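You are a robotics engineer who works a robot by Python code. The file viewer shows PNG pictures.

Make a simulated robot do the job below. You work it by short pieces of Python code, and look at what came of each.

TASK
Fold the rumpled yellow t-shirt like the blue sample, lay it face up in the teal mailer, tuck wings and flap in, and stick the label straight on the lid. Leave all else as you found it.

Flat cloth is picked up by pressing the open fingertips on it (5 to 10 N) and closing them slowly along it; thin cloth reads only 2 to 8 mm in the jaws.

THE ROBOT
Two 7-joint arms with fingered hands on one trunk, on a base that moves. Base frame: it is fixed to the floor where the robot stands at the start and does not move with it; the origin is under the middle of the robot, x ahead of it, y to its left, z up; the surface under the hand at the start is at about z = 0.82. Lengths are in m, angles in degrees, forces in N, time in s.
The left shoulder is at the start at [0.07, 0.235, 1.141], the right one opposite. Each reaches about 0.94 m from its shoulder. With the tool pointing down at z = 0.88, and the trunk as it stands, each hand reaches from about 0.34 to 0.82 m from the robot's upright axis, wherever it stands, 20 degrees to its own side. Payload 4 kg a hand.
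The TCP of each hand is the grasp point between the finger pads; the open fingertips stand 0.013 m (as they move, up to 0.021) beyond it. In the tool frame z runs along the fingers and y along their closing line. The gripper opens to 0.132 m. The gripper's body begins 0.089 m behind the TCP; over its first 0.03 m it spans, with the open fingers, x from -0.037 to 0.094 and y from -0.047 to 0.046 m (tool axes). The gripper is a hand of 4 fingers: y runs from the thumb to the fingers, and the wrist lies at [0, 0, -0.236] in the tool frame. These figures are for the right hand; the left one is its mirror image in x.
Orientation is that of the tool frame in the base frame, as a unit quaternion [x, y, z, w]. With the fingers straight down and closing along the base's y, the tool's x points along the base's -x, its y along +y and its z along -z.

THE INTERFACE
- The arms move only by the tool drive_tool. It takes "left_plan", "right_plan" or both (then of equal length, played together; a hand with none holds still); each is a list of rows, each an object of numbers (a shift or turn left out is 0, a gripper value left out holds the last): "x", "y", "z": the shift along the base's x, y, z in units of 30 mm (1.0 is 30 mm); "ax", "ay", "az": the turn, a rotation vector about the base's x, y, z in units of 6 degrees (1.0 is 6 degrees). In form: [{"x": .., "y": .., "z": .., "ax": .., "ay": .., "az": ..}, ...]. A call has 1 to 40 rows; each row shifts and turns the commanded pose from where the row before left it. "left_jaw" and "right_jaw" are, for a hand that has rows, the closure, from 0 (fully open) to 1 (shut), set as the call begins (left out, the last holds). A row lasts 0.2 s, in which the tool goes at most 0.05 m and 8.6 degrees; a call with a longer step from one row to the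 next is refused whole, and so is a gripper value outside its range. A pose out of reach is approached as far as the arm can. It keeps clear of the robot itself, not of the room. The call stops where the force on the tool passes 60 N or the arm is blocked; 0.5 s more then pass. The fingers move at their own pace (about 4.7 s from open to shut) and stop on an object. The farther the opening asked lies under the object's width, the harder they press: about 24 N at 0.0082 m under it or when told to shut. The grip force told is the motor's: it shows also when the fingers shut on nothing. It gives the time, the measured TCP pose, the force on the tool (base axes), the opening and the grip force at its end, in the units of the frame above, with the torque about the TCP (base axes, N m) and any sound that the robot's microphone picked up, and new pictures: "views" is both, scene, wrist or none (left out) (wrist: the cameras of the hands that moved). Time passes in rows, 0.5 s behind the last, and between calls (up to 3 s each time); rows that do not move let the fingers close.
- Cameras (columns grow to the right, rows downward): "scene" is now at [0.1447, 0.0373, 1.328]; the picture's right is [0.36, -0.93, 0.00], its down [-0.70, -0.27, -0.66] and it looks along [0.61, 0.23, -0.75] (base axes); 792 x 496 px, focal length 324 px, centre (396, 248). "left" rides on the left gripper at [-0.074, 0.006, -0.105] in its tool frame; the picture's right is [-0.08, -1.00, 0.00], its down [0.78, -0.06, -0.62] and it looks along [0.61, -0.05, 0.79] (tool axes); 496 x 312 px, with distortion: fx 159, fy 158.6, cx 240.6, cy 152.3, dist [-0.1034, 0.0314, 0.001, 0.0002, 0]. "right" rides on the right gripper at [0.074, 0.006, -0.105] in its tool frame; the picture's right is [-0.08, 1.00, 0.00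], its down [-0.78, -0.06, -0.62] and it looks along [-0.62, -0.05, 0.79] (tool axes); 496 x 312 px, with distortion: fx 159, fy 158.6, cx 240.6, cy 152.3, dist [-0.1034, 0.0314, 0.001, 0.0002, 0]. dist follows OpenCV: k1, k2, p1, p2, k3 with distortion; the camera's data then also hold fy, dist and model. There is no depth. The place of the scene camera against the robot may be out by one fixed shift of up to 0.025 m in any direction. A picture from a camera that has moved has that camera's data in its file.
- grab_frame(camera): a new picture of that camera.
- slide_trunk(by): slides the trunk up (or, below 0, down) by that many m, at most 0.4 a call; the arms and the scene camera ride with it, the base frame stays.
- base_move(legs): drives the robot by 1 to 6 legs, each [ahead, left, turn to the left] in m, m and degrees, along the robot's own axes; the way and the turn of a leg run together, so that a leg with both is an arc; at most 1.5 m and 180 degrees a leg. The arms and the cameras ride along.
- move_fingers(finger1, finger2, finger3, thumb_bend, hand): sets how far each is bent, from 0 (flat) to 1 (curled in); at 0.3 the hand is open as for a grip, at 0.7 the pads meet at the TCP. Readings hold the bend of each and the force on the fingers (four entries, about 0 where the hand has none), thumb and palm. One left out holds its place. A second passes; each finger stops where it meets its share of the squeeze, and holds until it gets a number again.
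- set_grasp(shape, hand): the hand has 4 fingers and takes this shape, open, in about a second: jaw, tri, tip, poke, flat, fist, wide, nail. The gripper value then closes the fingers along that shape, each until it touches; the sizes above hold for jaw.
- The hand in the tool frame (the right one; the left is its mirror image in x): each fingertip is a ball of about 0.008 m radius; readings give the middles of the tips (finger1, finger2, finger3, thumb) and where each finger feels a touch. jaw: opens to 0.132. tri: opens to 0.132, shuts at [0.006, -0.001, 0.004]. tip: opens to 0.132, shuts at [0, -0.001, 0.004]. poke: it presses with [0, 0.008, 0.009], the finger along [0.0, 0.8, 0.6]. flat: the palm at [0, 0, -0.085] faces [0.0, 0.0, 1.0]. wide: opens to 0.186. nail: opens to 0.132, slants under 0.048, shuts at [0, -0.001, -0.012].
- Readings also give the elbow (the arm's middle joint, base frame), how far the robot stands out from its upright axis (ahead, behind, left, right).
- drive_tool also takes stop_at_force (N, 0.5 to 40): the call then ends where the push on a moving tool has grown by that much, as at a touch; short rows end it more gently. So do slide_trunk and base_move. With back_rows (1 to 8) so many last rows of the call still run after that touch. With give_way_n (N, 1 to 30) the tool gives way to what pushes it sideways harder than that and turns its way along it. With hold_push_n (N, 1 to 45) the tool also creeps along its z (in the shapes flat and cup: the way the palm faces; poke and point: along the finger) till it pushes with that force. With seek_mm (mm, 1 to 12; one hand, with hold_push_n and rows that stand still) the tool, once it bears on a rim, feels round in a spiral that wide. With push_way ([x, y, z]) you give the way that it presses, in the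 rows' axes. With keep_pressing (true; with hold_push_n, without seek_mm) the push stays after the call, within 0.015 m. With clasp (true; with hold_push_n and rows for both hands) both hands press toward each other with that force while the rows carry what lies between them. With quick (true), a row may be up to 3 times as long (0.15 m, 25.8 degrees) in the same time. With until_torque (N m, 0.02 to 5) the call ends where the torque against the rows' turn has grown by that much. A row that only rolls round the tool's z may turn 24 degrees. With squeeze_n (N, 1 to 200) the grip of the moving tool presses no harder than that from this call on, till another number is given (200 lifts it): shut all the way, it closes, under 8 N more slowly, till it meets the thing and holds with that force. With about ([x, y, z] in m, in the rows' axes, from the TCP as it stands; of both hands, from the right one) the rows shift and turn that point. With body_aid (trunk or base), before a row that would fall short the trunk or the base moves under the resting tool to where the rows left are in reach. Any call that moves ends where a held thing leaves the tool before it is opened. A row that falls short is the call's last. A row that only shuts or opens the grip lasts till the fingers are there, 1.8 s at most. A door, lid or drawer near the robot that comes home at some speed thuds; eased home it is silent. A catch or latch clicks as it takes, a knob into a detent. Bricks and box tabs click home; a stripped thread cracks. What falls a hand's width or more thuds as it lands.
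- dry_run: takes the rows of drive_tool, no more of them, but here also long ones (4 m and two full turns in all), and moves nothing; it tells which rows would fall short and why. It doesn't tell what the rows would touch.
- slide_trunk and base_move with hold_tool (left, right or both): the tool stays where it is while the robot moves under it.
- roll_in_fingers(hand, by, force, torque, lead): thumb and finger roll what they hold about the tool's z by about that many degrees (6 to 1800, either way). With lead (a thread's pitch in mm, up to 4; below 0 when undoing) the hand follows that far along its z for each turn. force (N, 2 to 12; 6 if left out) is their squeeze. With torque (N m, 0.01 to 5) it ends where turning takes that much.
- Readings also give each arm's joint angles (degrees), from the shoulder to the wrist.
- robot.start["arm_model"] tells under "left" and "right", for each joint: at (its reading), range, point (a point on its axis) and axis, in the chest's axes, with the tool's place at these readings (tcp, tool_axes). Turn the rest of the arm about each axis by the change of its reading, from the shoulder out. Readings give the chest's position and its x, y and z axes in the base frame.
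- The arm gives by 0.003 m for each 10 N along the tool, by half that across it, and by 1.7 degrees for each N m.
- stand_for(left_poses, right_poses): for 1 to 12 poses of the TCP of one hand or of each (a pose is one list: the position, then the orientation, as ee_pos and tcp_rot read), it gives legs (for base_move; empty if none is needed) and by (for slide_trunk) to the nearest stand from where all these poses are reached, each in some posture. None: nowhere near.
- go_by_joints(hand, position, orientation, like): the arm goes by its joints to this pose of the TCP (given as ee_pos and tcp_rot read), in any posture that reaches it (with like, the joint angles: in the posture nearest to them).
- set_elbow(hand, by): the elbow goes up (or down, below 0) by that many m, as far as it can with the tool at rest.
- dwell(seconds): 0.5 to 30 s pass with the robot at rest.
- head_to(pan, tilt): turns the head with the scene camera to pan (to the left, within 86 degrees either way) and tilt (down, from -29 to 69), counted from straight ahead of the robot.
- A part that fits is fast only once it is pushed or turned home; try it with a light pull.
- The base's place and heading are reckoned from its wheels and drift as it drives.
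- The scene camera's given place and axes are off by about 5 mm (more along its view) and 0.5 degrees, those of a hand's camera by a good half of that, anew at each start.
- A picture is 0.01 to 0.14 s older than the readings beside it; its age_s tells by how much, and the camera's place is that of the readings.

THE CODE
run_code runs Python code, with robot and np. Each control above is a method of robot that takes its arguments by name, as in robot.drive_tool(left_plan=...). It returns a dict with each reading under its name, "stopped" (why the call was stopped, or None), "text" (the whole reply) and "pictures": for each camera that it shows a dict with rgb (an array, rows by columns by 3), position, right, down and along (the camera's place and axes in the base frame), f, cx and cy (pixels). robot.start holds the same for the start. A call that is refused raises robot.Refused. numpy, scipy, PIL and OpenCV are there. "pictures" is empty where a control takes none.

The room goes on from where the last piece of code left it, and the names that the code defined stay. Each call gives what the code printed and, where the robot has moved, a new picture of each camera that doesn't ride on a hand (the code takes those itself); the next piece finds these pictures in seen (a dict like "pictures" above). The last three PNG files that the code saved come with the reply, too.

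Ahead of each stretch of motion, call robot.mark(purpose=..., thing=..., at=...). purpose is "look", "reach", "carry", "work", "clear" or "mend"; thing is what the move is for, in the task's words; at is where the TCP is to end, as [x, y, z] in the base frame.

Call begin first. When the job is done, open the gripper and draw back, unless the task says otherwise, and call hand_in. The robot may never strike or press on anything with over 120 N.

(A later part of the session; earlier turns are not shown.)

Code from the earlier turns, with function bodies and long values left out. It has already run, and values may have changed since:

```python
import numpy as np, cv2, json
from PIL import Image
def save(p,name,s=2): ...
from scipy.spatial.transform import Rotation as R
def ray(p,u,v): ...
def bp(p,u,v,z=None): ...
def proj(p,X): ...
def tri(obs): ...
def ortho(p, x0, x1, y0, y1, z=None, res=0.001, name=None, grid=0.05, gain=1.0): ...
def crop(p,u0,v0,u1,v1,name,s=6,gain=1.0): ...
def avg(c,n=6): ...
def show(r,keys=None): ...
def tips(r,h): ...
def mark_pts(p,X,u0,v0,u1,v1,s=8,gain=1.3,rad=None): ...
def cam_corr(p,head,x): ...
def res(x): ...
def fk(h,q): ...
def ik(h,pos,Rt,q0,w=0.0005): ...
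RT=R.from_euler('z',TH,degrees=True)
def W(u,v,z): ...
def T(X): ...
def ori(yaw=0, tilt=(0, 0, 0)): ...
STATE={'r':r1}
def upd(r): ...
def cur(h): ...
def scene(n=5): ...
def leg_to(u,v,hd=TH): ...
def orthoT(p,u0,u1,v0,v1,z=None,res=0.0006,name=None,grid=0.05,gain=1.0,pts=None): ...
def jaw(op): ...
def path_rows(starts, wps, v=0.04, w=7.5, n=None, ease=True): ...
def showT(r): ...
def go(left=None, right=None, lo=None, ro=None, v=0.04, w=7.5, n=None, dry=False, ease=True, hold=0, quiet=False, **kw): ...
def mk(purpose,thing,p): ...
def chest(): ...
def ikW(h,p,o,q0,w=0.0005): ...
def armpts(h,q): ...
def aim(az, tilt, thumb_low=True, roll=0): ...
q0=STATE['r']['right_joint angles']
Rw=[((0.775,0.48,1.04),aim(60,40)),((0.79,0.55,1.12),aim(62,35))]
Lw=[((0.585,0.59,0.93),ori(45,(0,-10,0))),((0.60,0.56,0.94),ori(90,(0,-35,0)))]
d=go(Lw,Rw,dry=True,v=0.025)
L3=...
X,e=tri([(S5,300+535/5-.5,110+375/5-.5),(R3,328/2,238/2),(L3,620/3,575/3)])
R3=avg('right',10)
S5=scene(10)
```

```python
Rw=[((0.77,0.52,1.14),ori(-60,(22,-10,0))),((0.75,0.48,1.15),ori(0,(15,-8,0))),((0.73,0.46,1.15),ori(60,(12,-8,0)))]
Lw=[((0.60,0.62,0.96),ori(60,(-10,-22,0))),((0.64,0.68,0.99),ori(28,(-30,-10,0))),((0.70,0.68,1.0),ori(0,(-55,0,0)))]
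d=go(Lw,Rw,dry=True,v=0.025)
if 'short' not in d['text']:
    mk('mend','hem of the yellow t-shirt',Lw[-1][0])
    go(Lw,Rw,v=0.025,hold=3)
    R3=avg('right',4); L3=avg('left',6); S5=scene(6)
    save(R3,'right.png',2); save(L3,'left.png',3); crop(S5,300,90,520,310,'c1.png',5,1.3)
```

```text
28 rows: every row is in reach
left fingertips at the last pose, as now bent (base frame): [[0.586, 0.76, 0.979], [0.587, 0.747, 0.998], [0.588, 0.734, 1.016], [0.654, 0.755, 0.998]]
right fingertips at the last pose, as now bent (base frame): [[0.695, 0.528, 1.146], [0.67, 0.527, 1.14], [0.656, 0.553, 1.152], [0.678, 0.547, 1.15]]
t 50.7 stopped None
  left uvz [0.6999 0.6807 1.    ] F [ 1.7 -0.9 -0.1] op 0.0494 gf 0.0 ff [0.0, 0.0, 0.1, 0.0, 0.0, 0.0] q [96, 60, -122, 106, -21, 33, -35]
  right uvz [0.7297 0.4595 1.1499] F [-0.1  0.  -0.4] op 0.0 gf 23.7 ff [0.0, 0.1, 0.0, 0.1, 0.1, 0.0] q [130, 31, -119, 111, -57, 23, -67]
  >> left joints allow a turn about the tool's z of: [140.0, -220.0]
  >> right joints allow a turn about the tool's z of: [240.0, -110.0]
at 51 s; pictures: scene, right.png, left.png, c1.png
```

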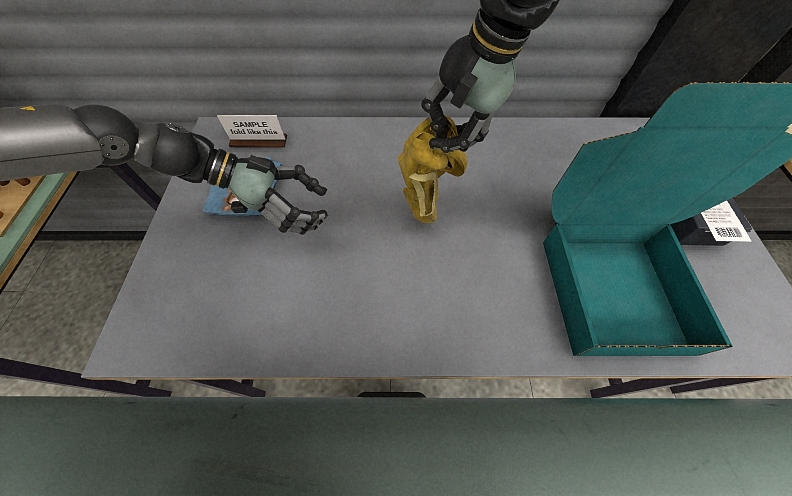

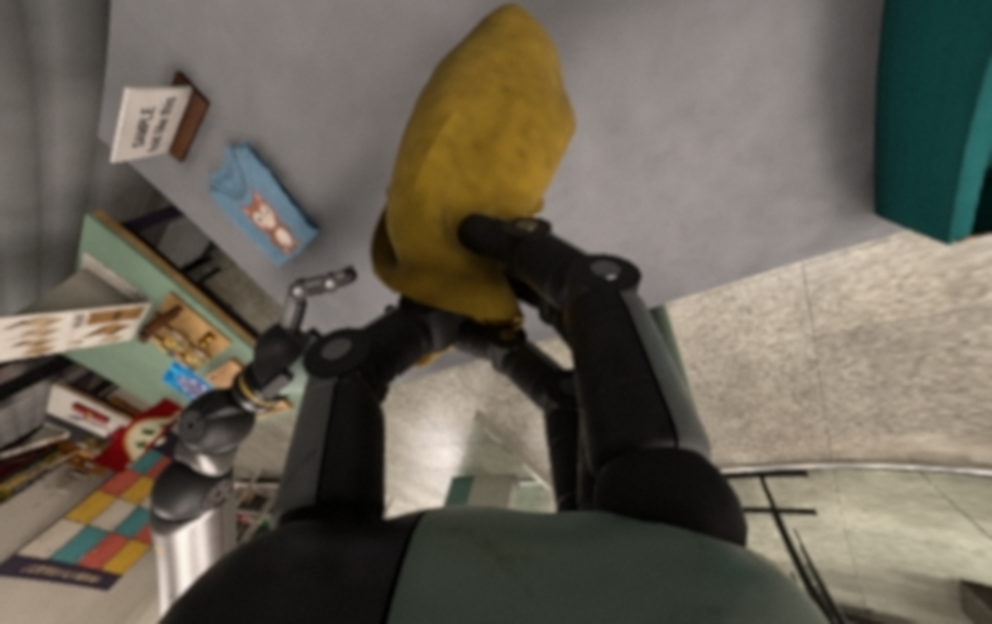

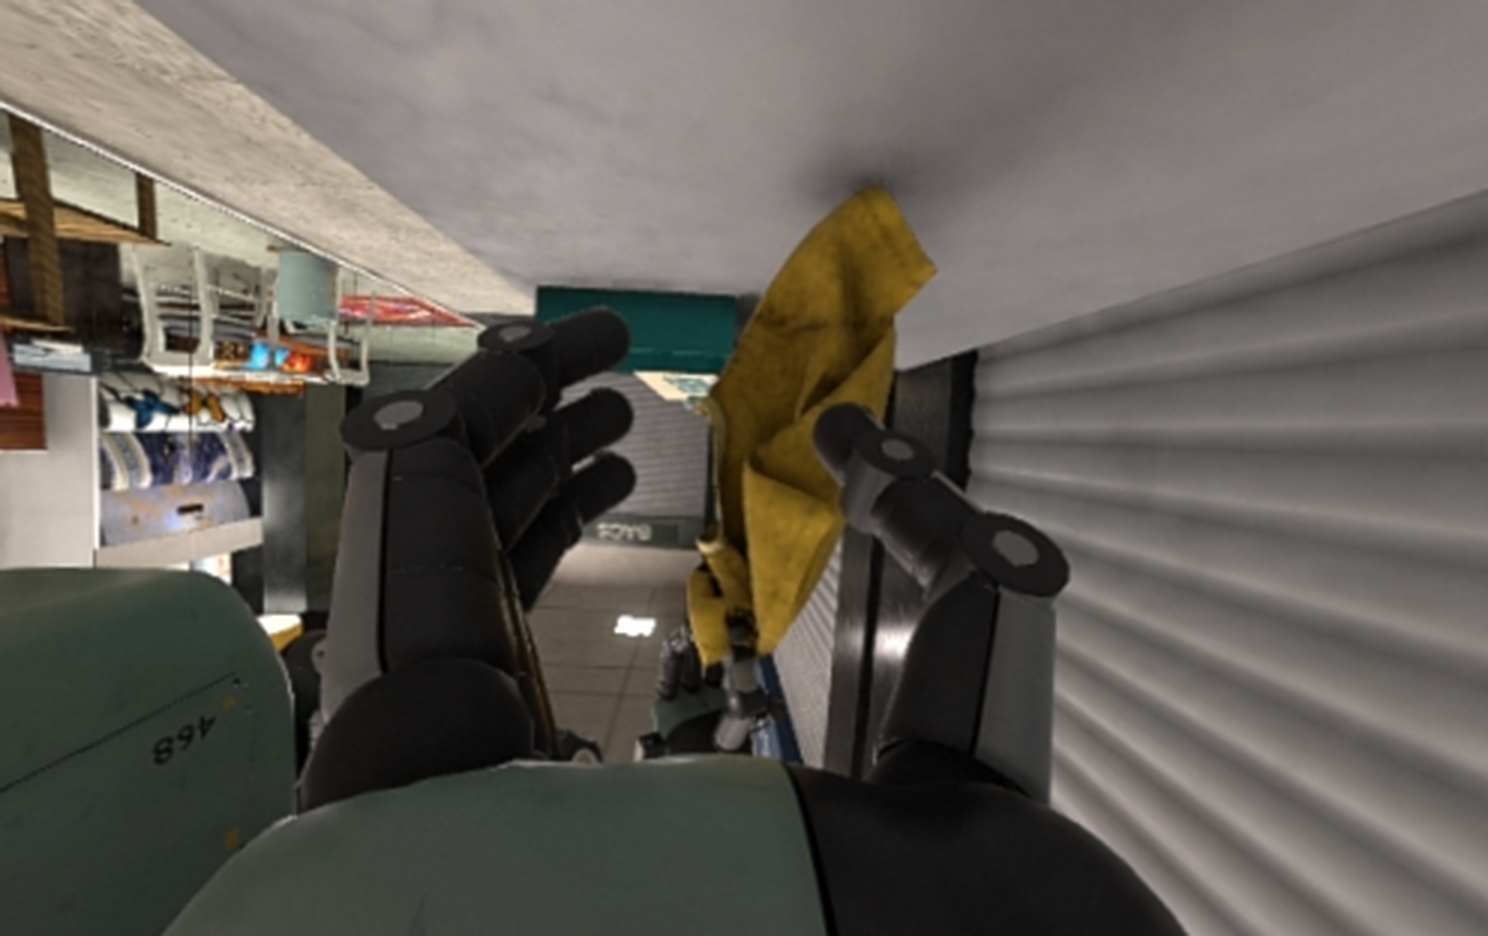

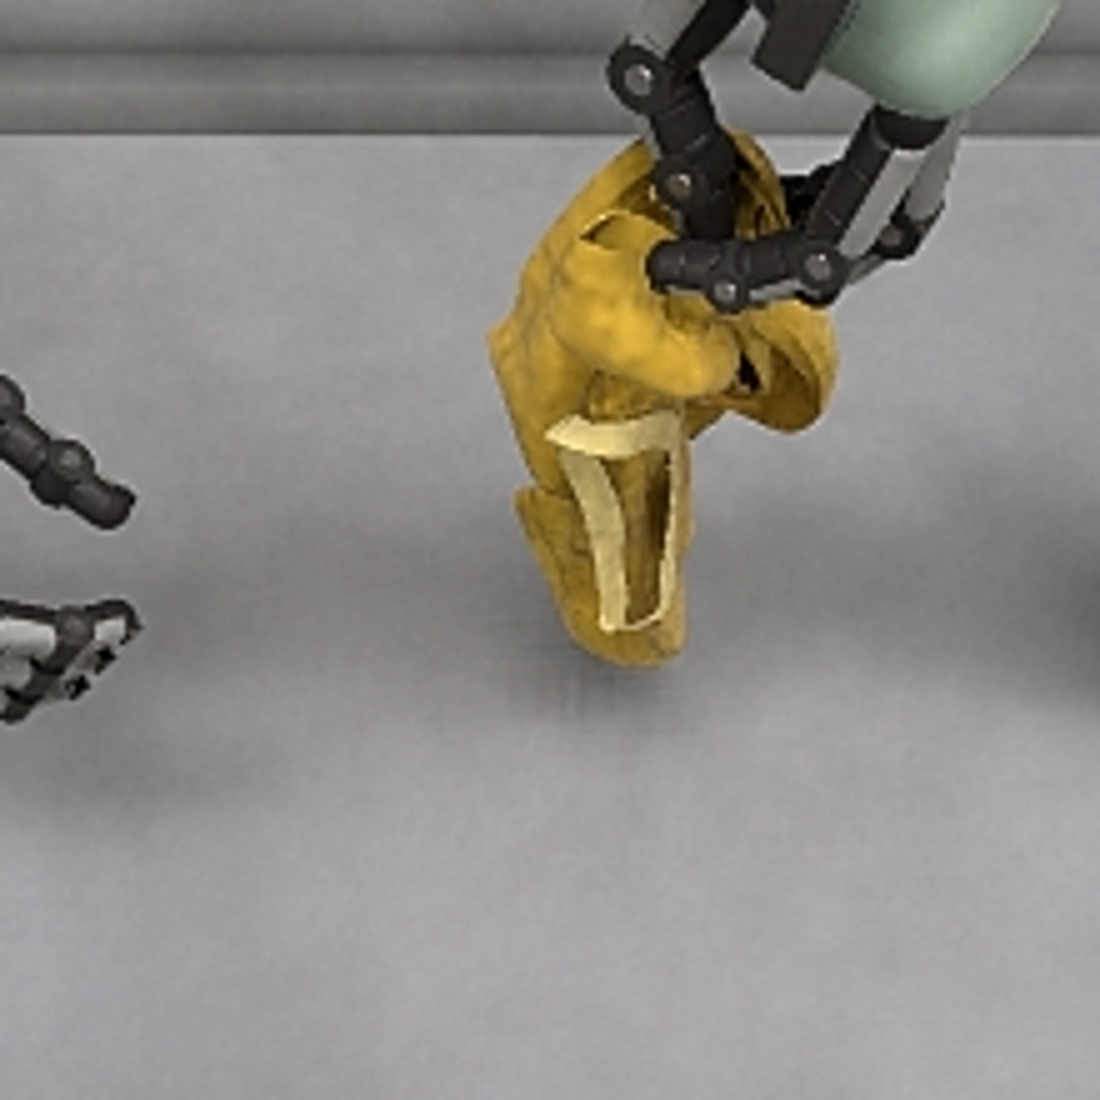

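```python
L3=avg('left',10); S5=scene(10)
crop(L3,215,50,325,250,'c1.png',6,1.6); crop(S5,385,105,480,230,'c2.png',9,1.4)
X,e=tri([(S5,397.1,157.1),(L3,247.8,153.5)]); print(T(X),np.round(e,4))
X,e=tri([(S5,300+515/5-.5,90+493/5-.5),(L3,937/3-.5,268/3-.5)]); print('sleeve2 corner',T(X),np.round(e,4))
X,e=tri([(S5,300+545/5-.5,90+432/5-.5),(L3,705/3-.5,540/3-.5)]); print('collar',T(X),np.round(e,4))
X,e=tri([(S5,300+610/5-.5,90+630/5-.5),(L3,702/3-.5,403/3-.5)]); print('collar',T(X),np.round(e,4))
```

```text
[0.7436 0.5293 1.0408] [0.0328 0.0328]
sleeve2 corner [0.839  0.5184 0.8885] [0.0028 0.0028]
collar [0.7044 0.5119 1.0739] [0.0062 0.0062]
collar [0.694  0.484  0.9821] [0.0015 0.0015]
at 51 s; pictures: c1.png, c2.png
```

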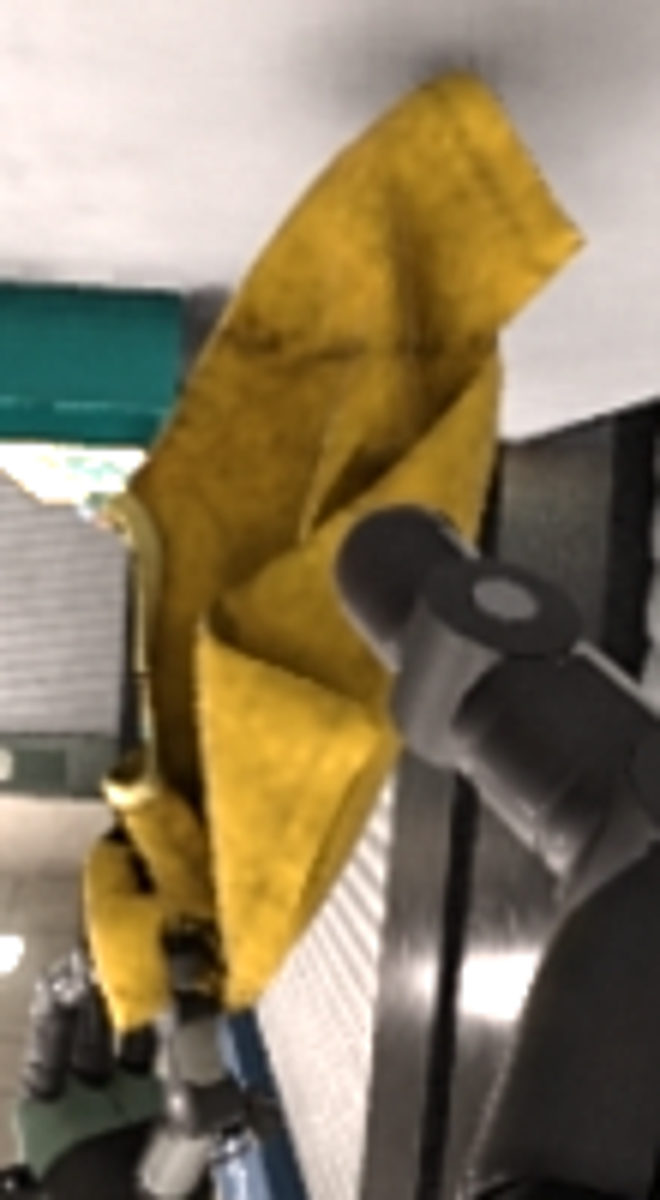

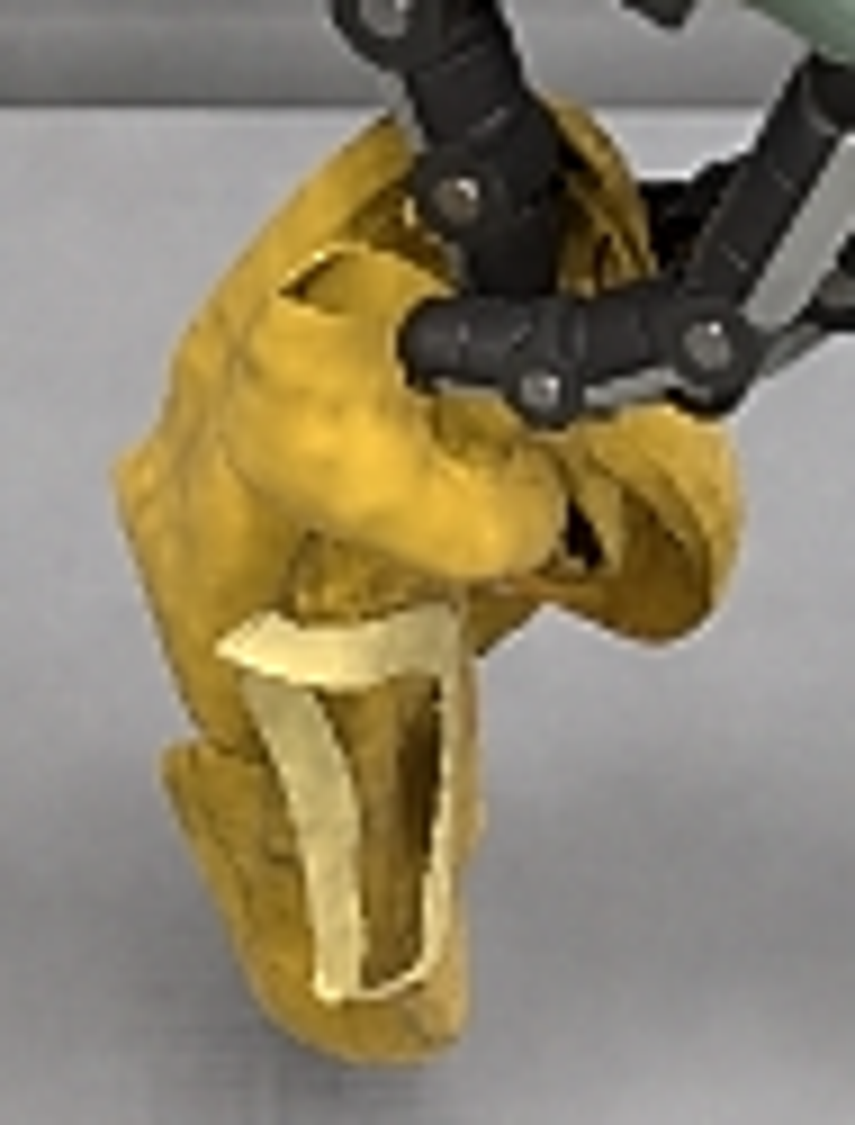

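```python
def epi(pa,uv,pb,box,s,gain=1.4,ds=np.arange(0.1,0.9,0.01),im=None,col=(255,0,0)):
    u0,v0,u1,v1=box
    if im is None: im=cv2.resize(np.clip(pb['rgb'][v0:v1,u0:u1]*gain,0,255).astype(np.uint8),None,fx=s,fy=s,interpolation=cv2.INTER_CUBIC)
    X=pa['position']+np.outer(ds,ray(pa,*uv))
    for d,(u,v) in zip(ds,proj(pb,X)):
        if abs(u)<2000: cv2.circle(im,(int((u-u0+.5)*s),int((v-v0+.5)*s)),3,col,-1)
    return im
im=epi(S5,(398,157.1),L3,(215,50,325,250),6,1.6); Image.fromarray(im).save('c1.png')
im=epi(L3,(247.8,153.5),S5,(375,105,480,230),8,ds=np.arange(0.2,0.4,0.01)); im=epi(L3,(215+385/6,50+740/6),S5,(375,105,480,230),8,ds=np.arange(0.2,0.4,0.01),im=im,col=(0,0,255)); im=epi(L3,(215+500/6,50+340/6),S5,(375,105,480,230),8,ds=np.arange(0.2,0.4,0.01),im=im,col=(0,255,0));Image.fromarray(im).save('c2.png')
R3=avg('right',8)
im=epi(L3,(247.8,153.5),R3,(160,0,310,200),6,1.8,ds=np.arange(0.2,0.4,0.01)); im=epi(L3,(215+385/6,50+740/6),R3,(160,0,310,200),6,ds=np.arange(0.2,0.4,0.01),im=im,col=(0,0,255)); Image.fromarray(im).save('c3.png')
for uv in [(247.8,153.5),(215+385/6,50+740/6)]:
    print(T(L3['position']+np.outer([0.2,0.25,0.3,0.35],ray(L3,*uv))))
```

```text
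[[0.7126 0.6126 1.0125]
 [0.7173 0.5629 1.0154]
 [0.7219 0.5132 1.0182]
 [0.7266 0.4635 1.0211]]
[[0.7516 0.6227 1.034 ]
 [0.766  0.5756 1.0422]
 [0.7804 0.5284 1.0504]
 [0.7948 0.4812 1.0587]]
at 51 s; pictures: c1.png, c2.png, c3.png
```

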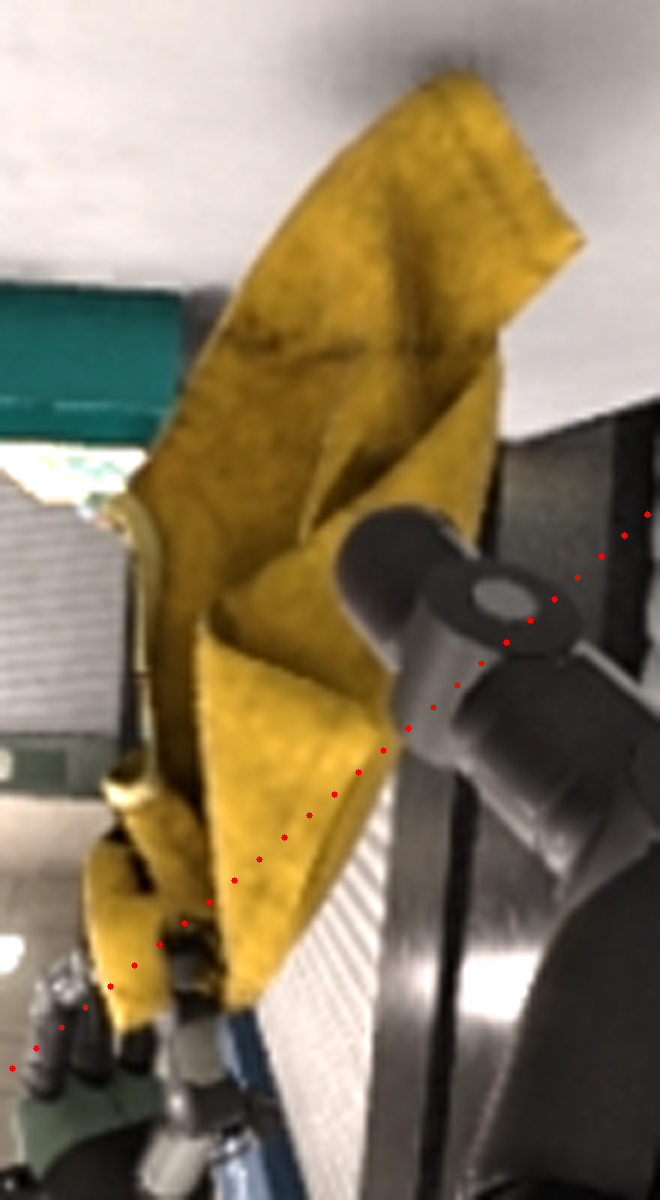

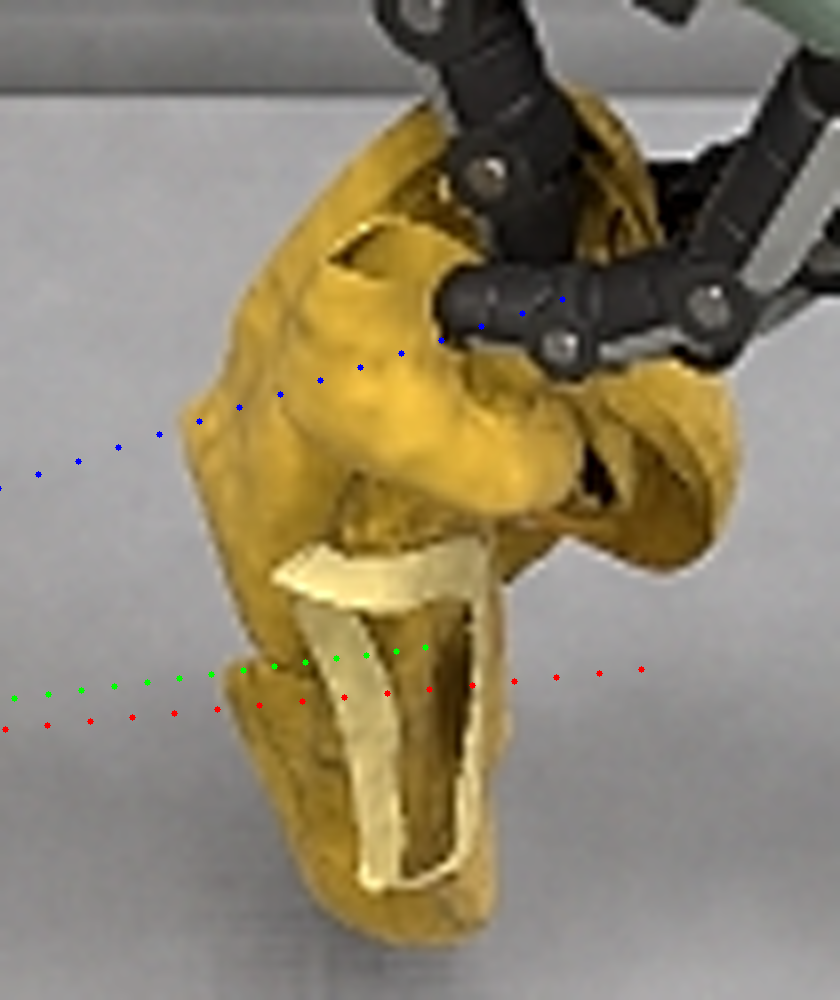

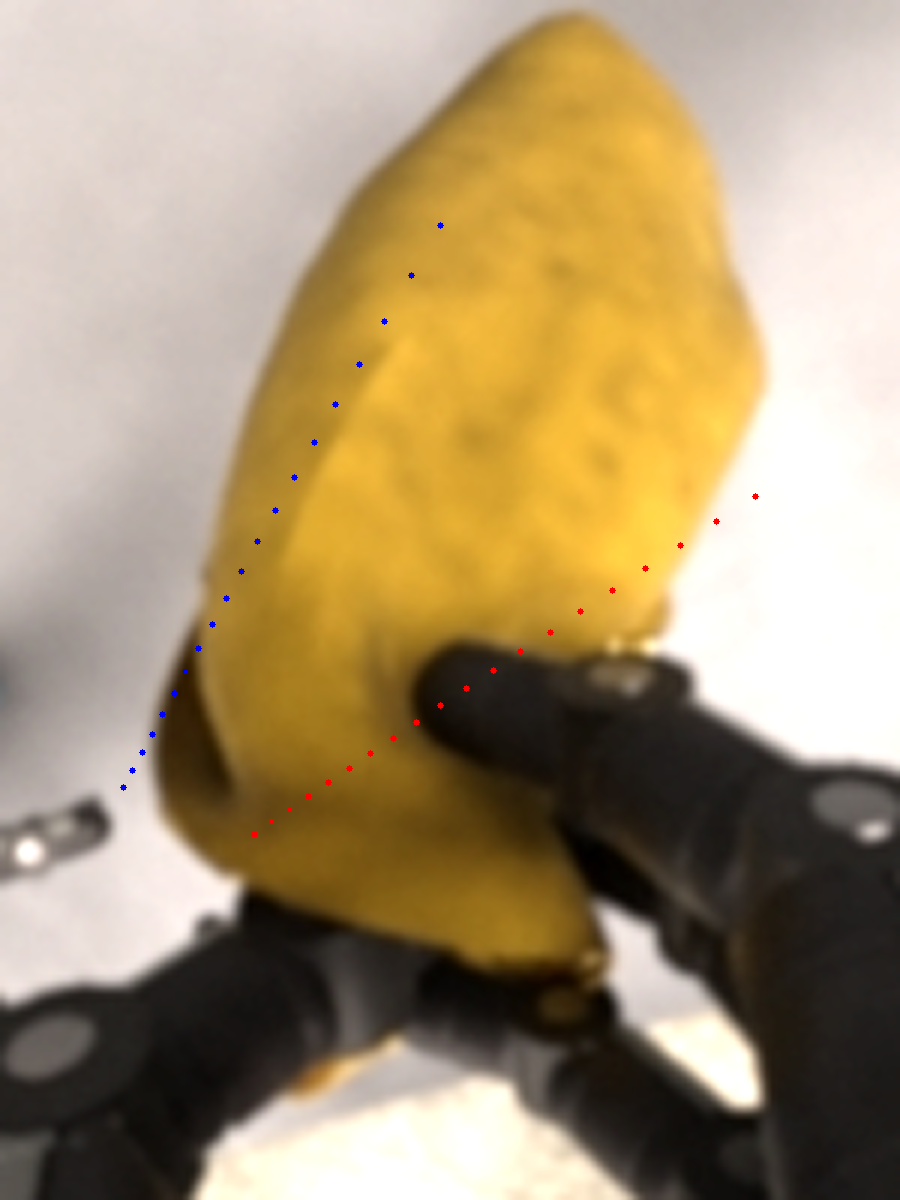

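```python
Rw=[((0.73,0.46,1.15),ori(105,(14,0,0)))]
Lw=[((0.715,0.61,1.04),ori(0,(-65,0,0)))]
d=go(Lw,Rw,dry=True,v=0.02,w=6)
if 'short' not in d['text']:
    mk('reach','free hem corner of the yellow t-shirt',Lw[-1][0])
    go(Lw,Rw,v=0.02,w=6,hold=3,lo=0.04)
    L4=avg('left',8); S6=scene(8)
    crop(L4,160,30,340,260,'c2.png',5,1.5); crop(S6,330,100,480,250,'c1.png',7,1.3)
```

```text
10 rows: every row is in reach
left fingertips at the last pose, as now bent (base frame): [[0.609, 0.687, 1.018], [0.61, 0.678, 1.039], [0.611, 0.668, 1.06], [0.677, 0.686, 1.039]]
right fingertips at the last pose, as now bent (base frame): [[0.696, 0.546, 1.146], [0.68, 0.526, 1.14], [0.65, 0.537, 1.151], [0.672, 0.544, 1.151]]
t 54.1 stopped None
  left uvz [0.7152 0.6096 1.0406] F [ 1.6 -1.3  0. ] op 0.0408 gf 0.1 ff [0.1, 0.0, 0.0, 0.1, 0.0, 0.0] q [91, 55, -116, 105, -11, 34, -27]
  right uvz [0.7299 0.4597 1.1502] F [-0.3  0.  -0.6] op 0.0 gf 24.2 ff [0.0, 0.0, 0.1, 0.0, 0.0, 0.0] q [132, 28, -126, 105, -51, 35, -114]
  >> left joints allow a turn about the tool's z of: [150.0, -210.0]
  >> right joints allow a turn about the tool's z of: [290.0, -60.0]
at 55 s; pictures: scene, c2.png, c1.png
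```

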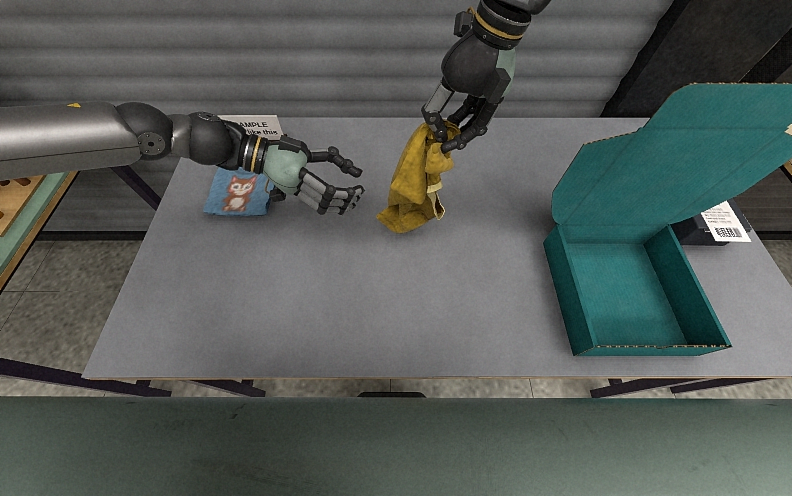

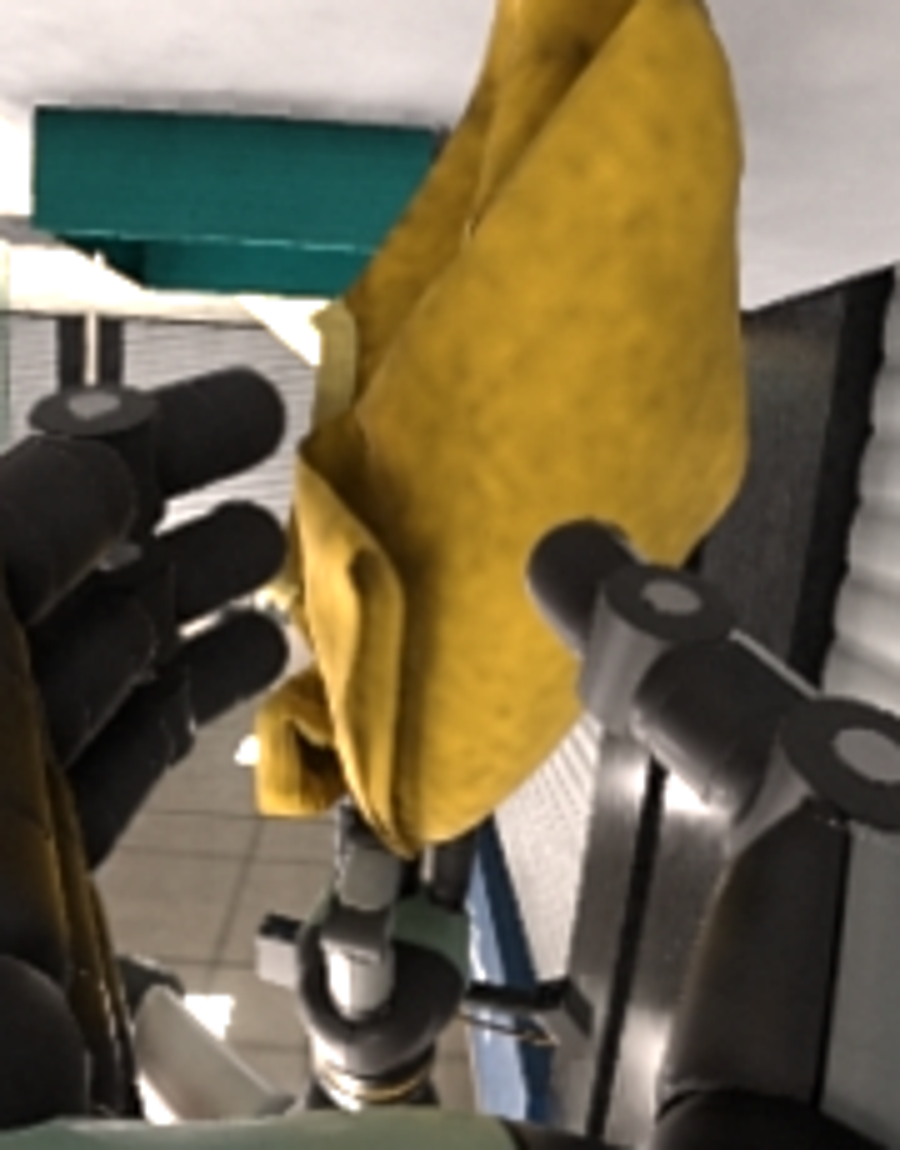

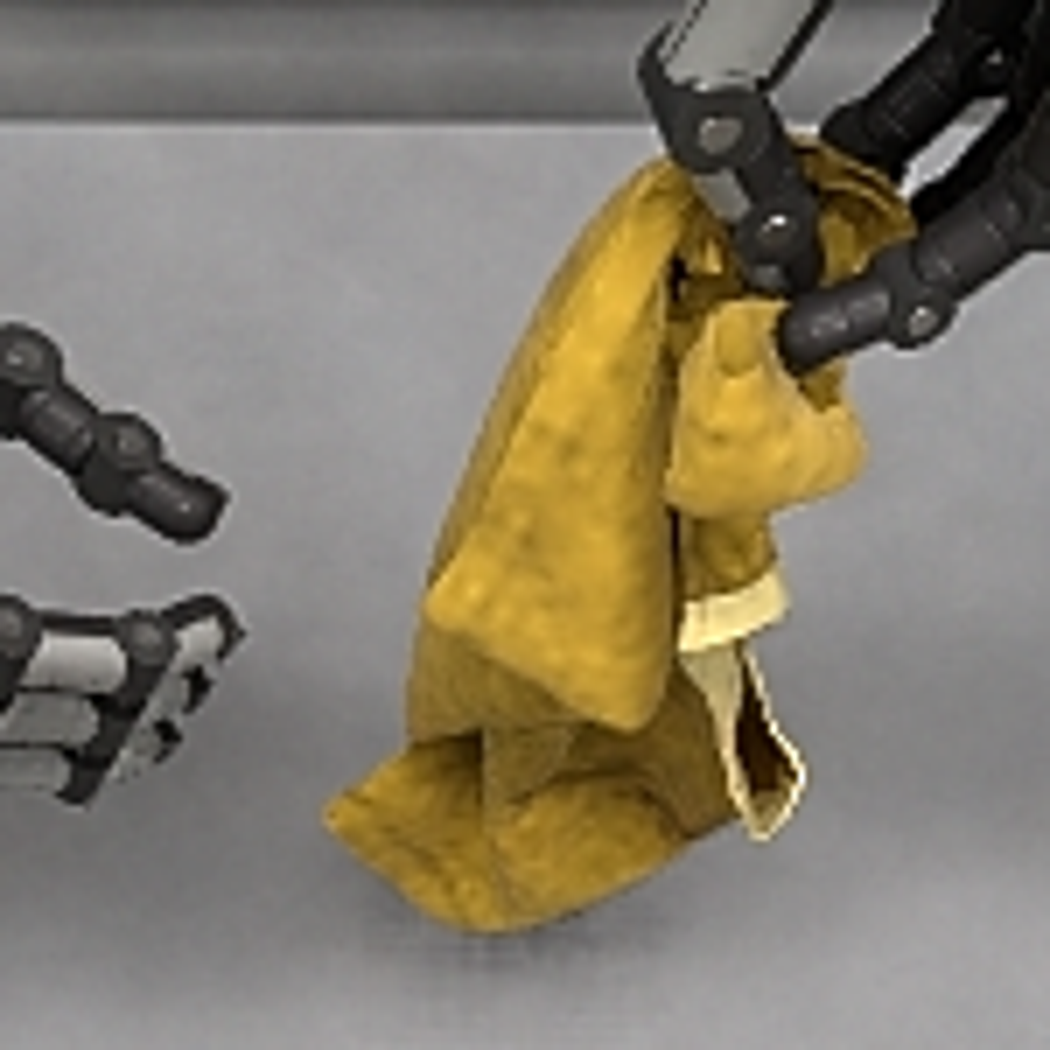

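```python
def cc(u0,v0,s,x,y): return (u0+x/s-.5,v0+y/s-.5)
for n,a,b in [('N',(425,610),(372,550)),('seam',(645,728),(300,450)),('hem top',(650,165),(405,845))]:
    X,e=tri([(S6,*cc(330,100,7,*a)),(L4,*cc(160,30,5,*b))]); print(n,T(X),np.round(e,4))
print(T(tips(STATE['r'],'left')))
Image.fromarray(mark_pts(S6,np.vstack([tips(STATE['r'],'left'),tips(STATE['r'],'right')]),330,100,480,230,s=7,rad=0.008)).save('c1.png')
Image.fromarray(mark_pts(L4,np.vstack([tips(STATE['r'],'left'),tips(STATE['r'],'right')]),160,60,340,230,s=5,rad=0.008)).save('c2.png')
```

```text
N [0.7098 0.5441 1.0486] [0.0006 0.0006]
seam [0.6866 0.4875 1.0283] [0.0026 0.0026]
hem top [0.7307 0.493  1.1621] [0.0061 0.0061]
[[0.6883 0.6148 1.0172]
 [0.6872 0.6052 1.0381]
 [0.687  0.5958 1.0591]
 [0.7456 0.6068 1.0399]]
at 55 s; pictures: c1.png, c2.png
```

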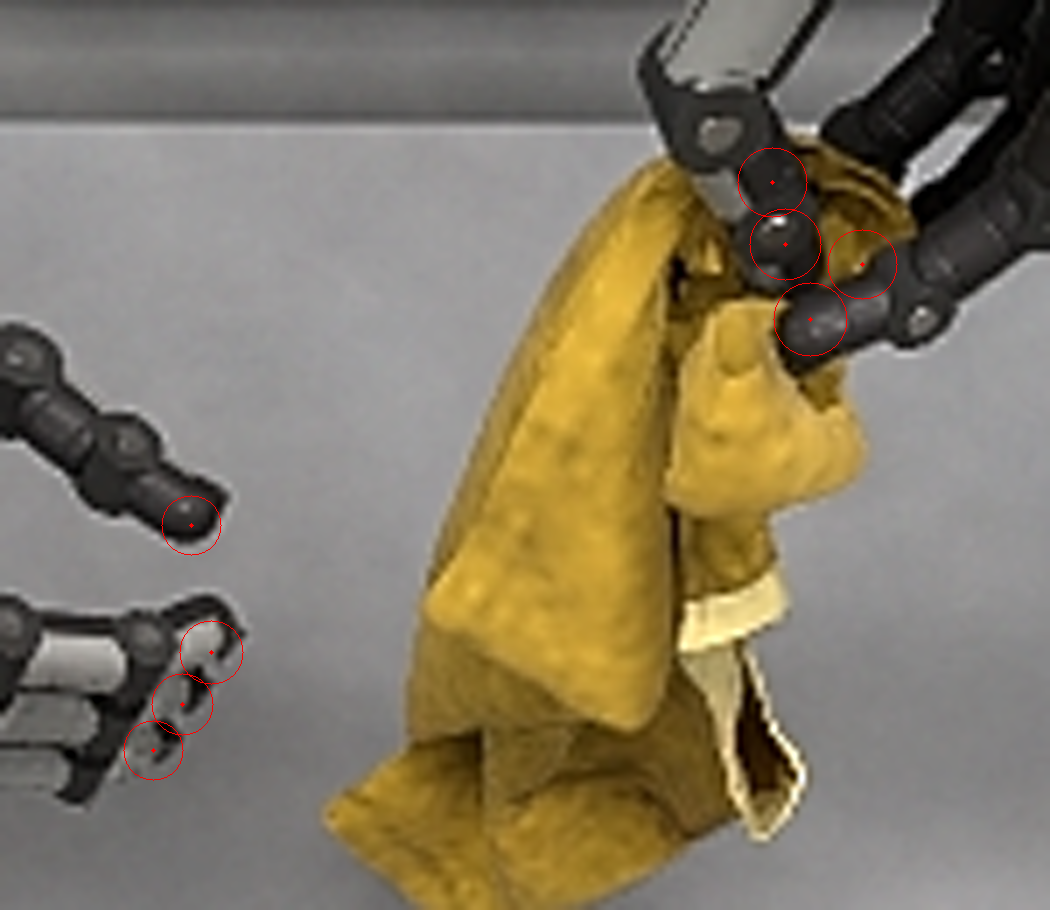

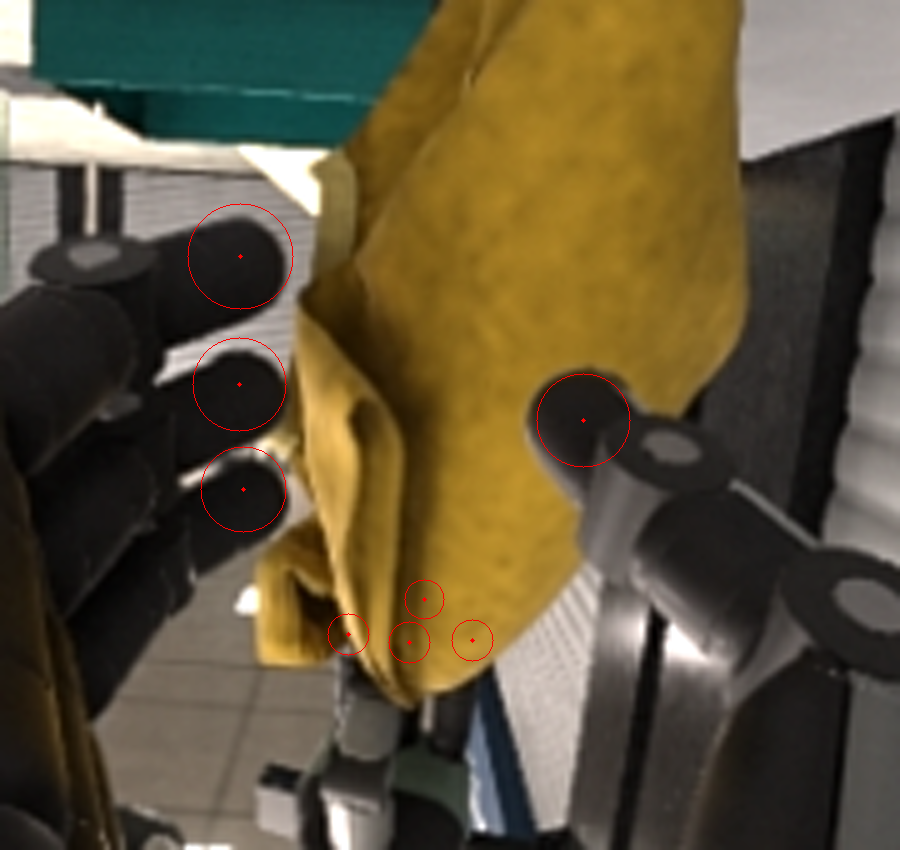

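```python
oL=RT*R.from_euler('z',-15,degrees=True)*RT.inv()*ori(0,(-72,0,0))
G=np.array([0.708,0.528,1.060])
mk('reach','free hem corner of the yellow t-shirt',G)
go([((0.717,0.565,1.058),oL),(G,oL)],None,v=0.018,lo=0.03)
La=avg('left',4); Sa=scene(4)
crop(La,160,60,340,230,'c2.png',5,1.5); crop(Sa,330,100,480,250,'c1.png',7,1.3)
```

```text
t 56.5 stopped None
  left uvz [0.7077 0.527  1.0602] F [ 1.3 -1.2  0.4] op 0.03 gf 0.0 ff [0.0, 0.0, 0.0, 0.0, 0.0, 0.0] q [86, 41, -111, 94, -9, 47, -28]
  right uvz [0.73   0.4593 1.1504] F [-0.3  0.  -0.5] op 0.0 gf 24.0 ff [0.0, 0.0, 0.1, 0.1, 0.0, 0.1] q [132, 28, -126, 105, -51, 35, -114]
  >> left joints allow a turn about the tool's z of: [160.0, -230.0]
at 57 s; pictures: scene, c2.png, c1.png
```

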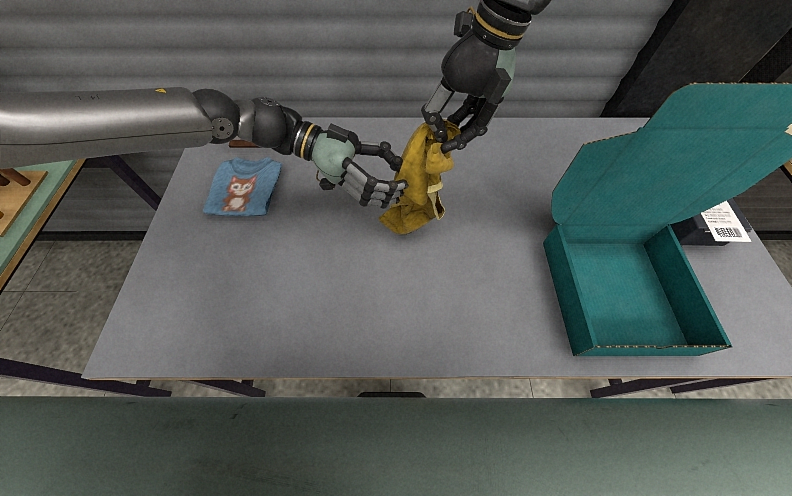

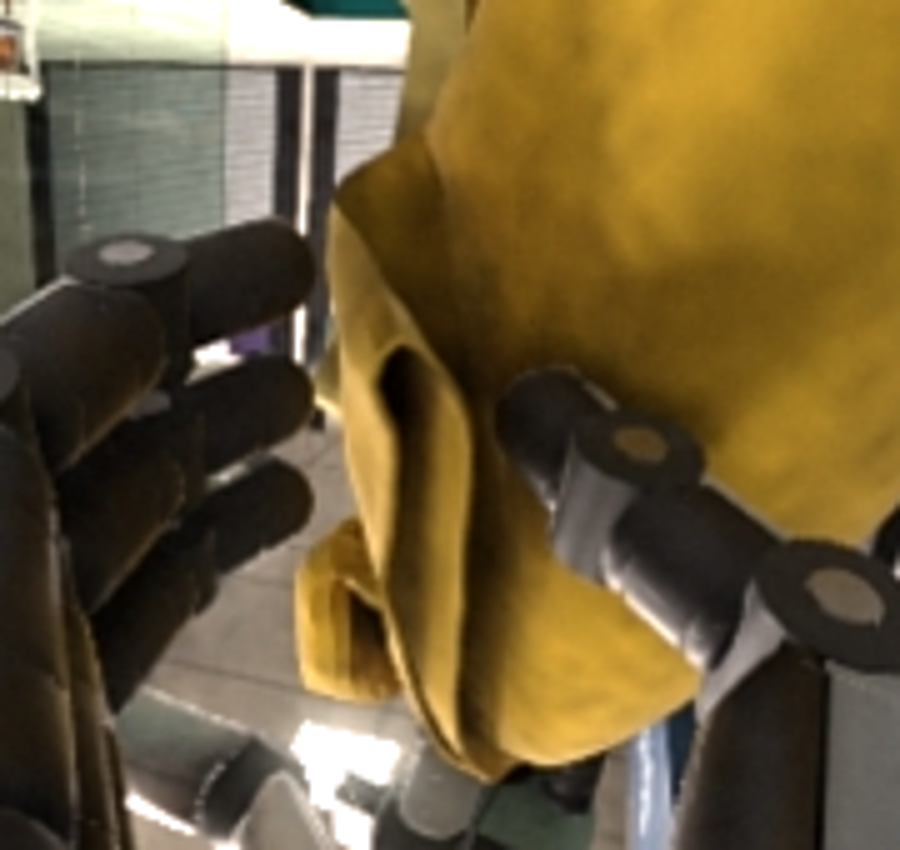

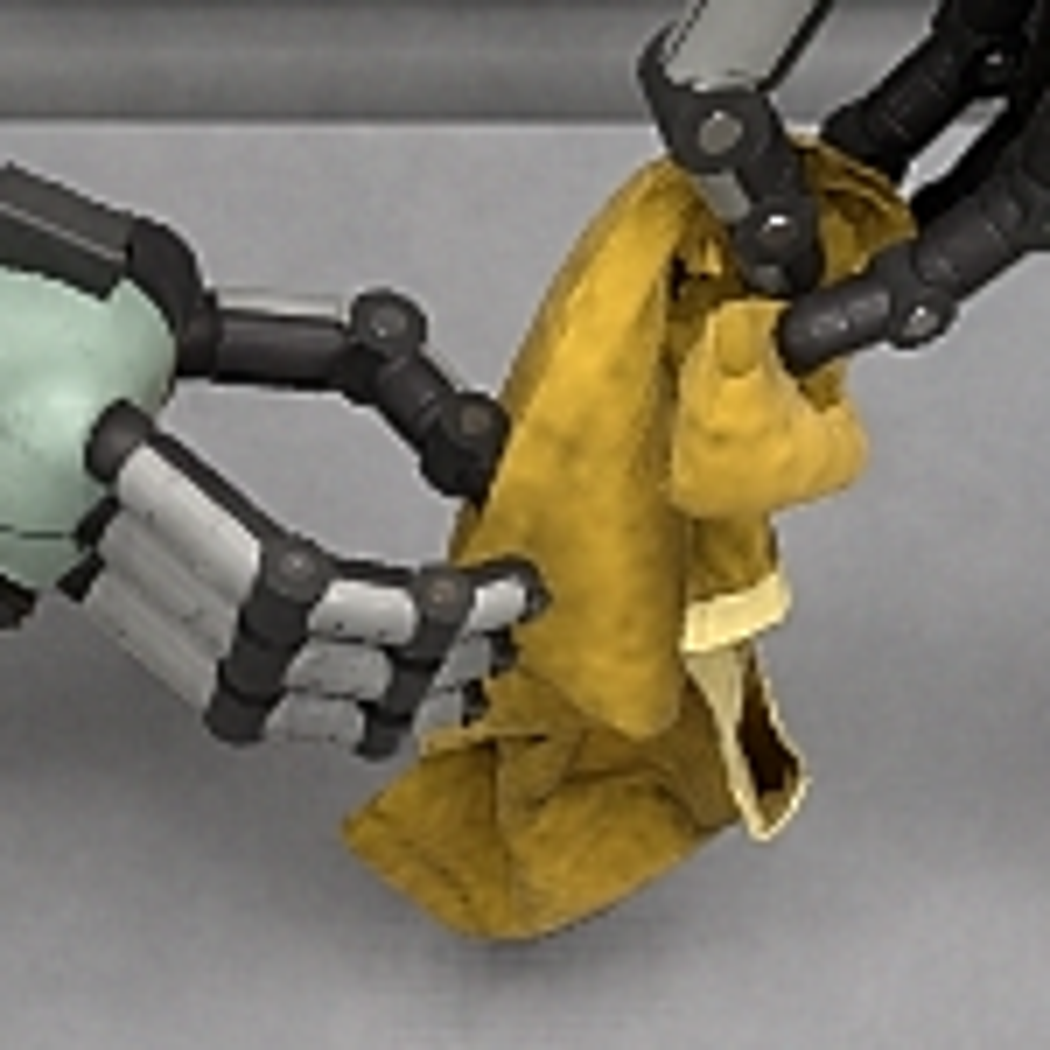

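```python
r=go([(G+[-0.004,-0.008,0.002],oL)],None,n=3,hold=5,lo=0.0)
print(r['left_fingertips'],r['left_bend'])
La=avg('left',4); Sa=scene(4)
crop(La,160,60,340,230,'c2.png',5,1.5); crop(Sa,330,100,480,250,'c1.png',7,1.3)
```

```text
t 60.1 stopped None
  left uvz [0.7037 0.5207 1.0621] F [ 1.5 -1.4  0.4] op 0.0 gf 23.8 ff [0.0, 0.1, 0.1, 0.0, 0.0, 0.0] q [86, 41, -111, 95, -9, 46, -28]
  right uvz [0.7301 0.4594 1.1503] F [-0.2  0.  -0.6] op 0.0 gf 24.0 ff [0.0, 0.0, 0.0, 0.0, 0.0, 0.0] q [132, 28, -126, 105, -51, 35, -114]
  >> left joints allow a turn about the tool's z of: [160.0, -230.0]
[[-0.0238, -0.005, 0.0013], [0.0003, 0.0106, 0.0079], [0.0225, -0.0048, 0.0013], [0.0002, -0.0058, 0.0039]] [0.76, 0.67, 0.76, 0.7]
at 61 s; pictures: scene, c2.png, c1.png
```

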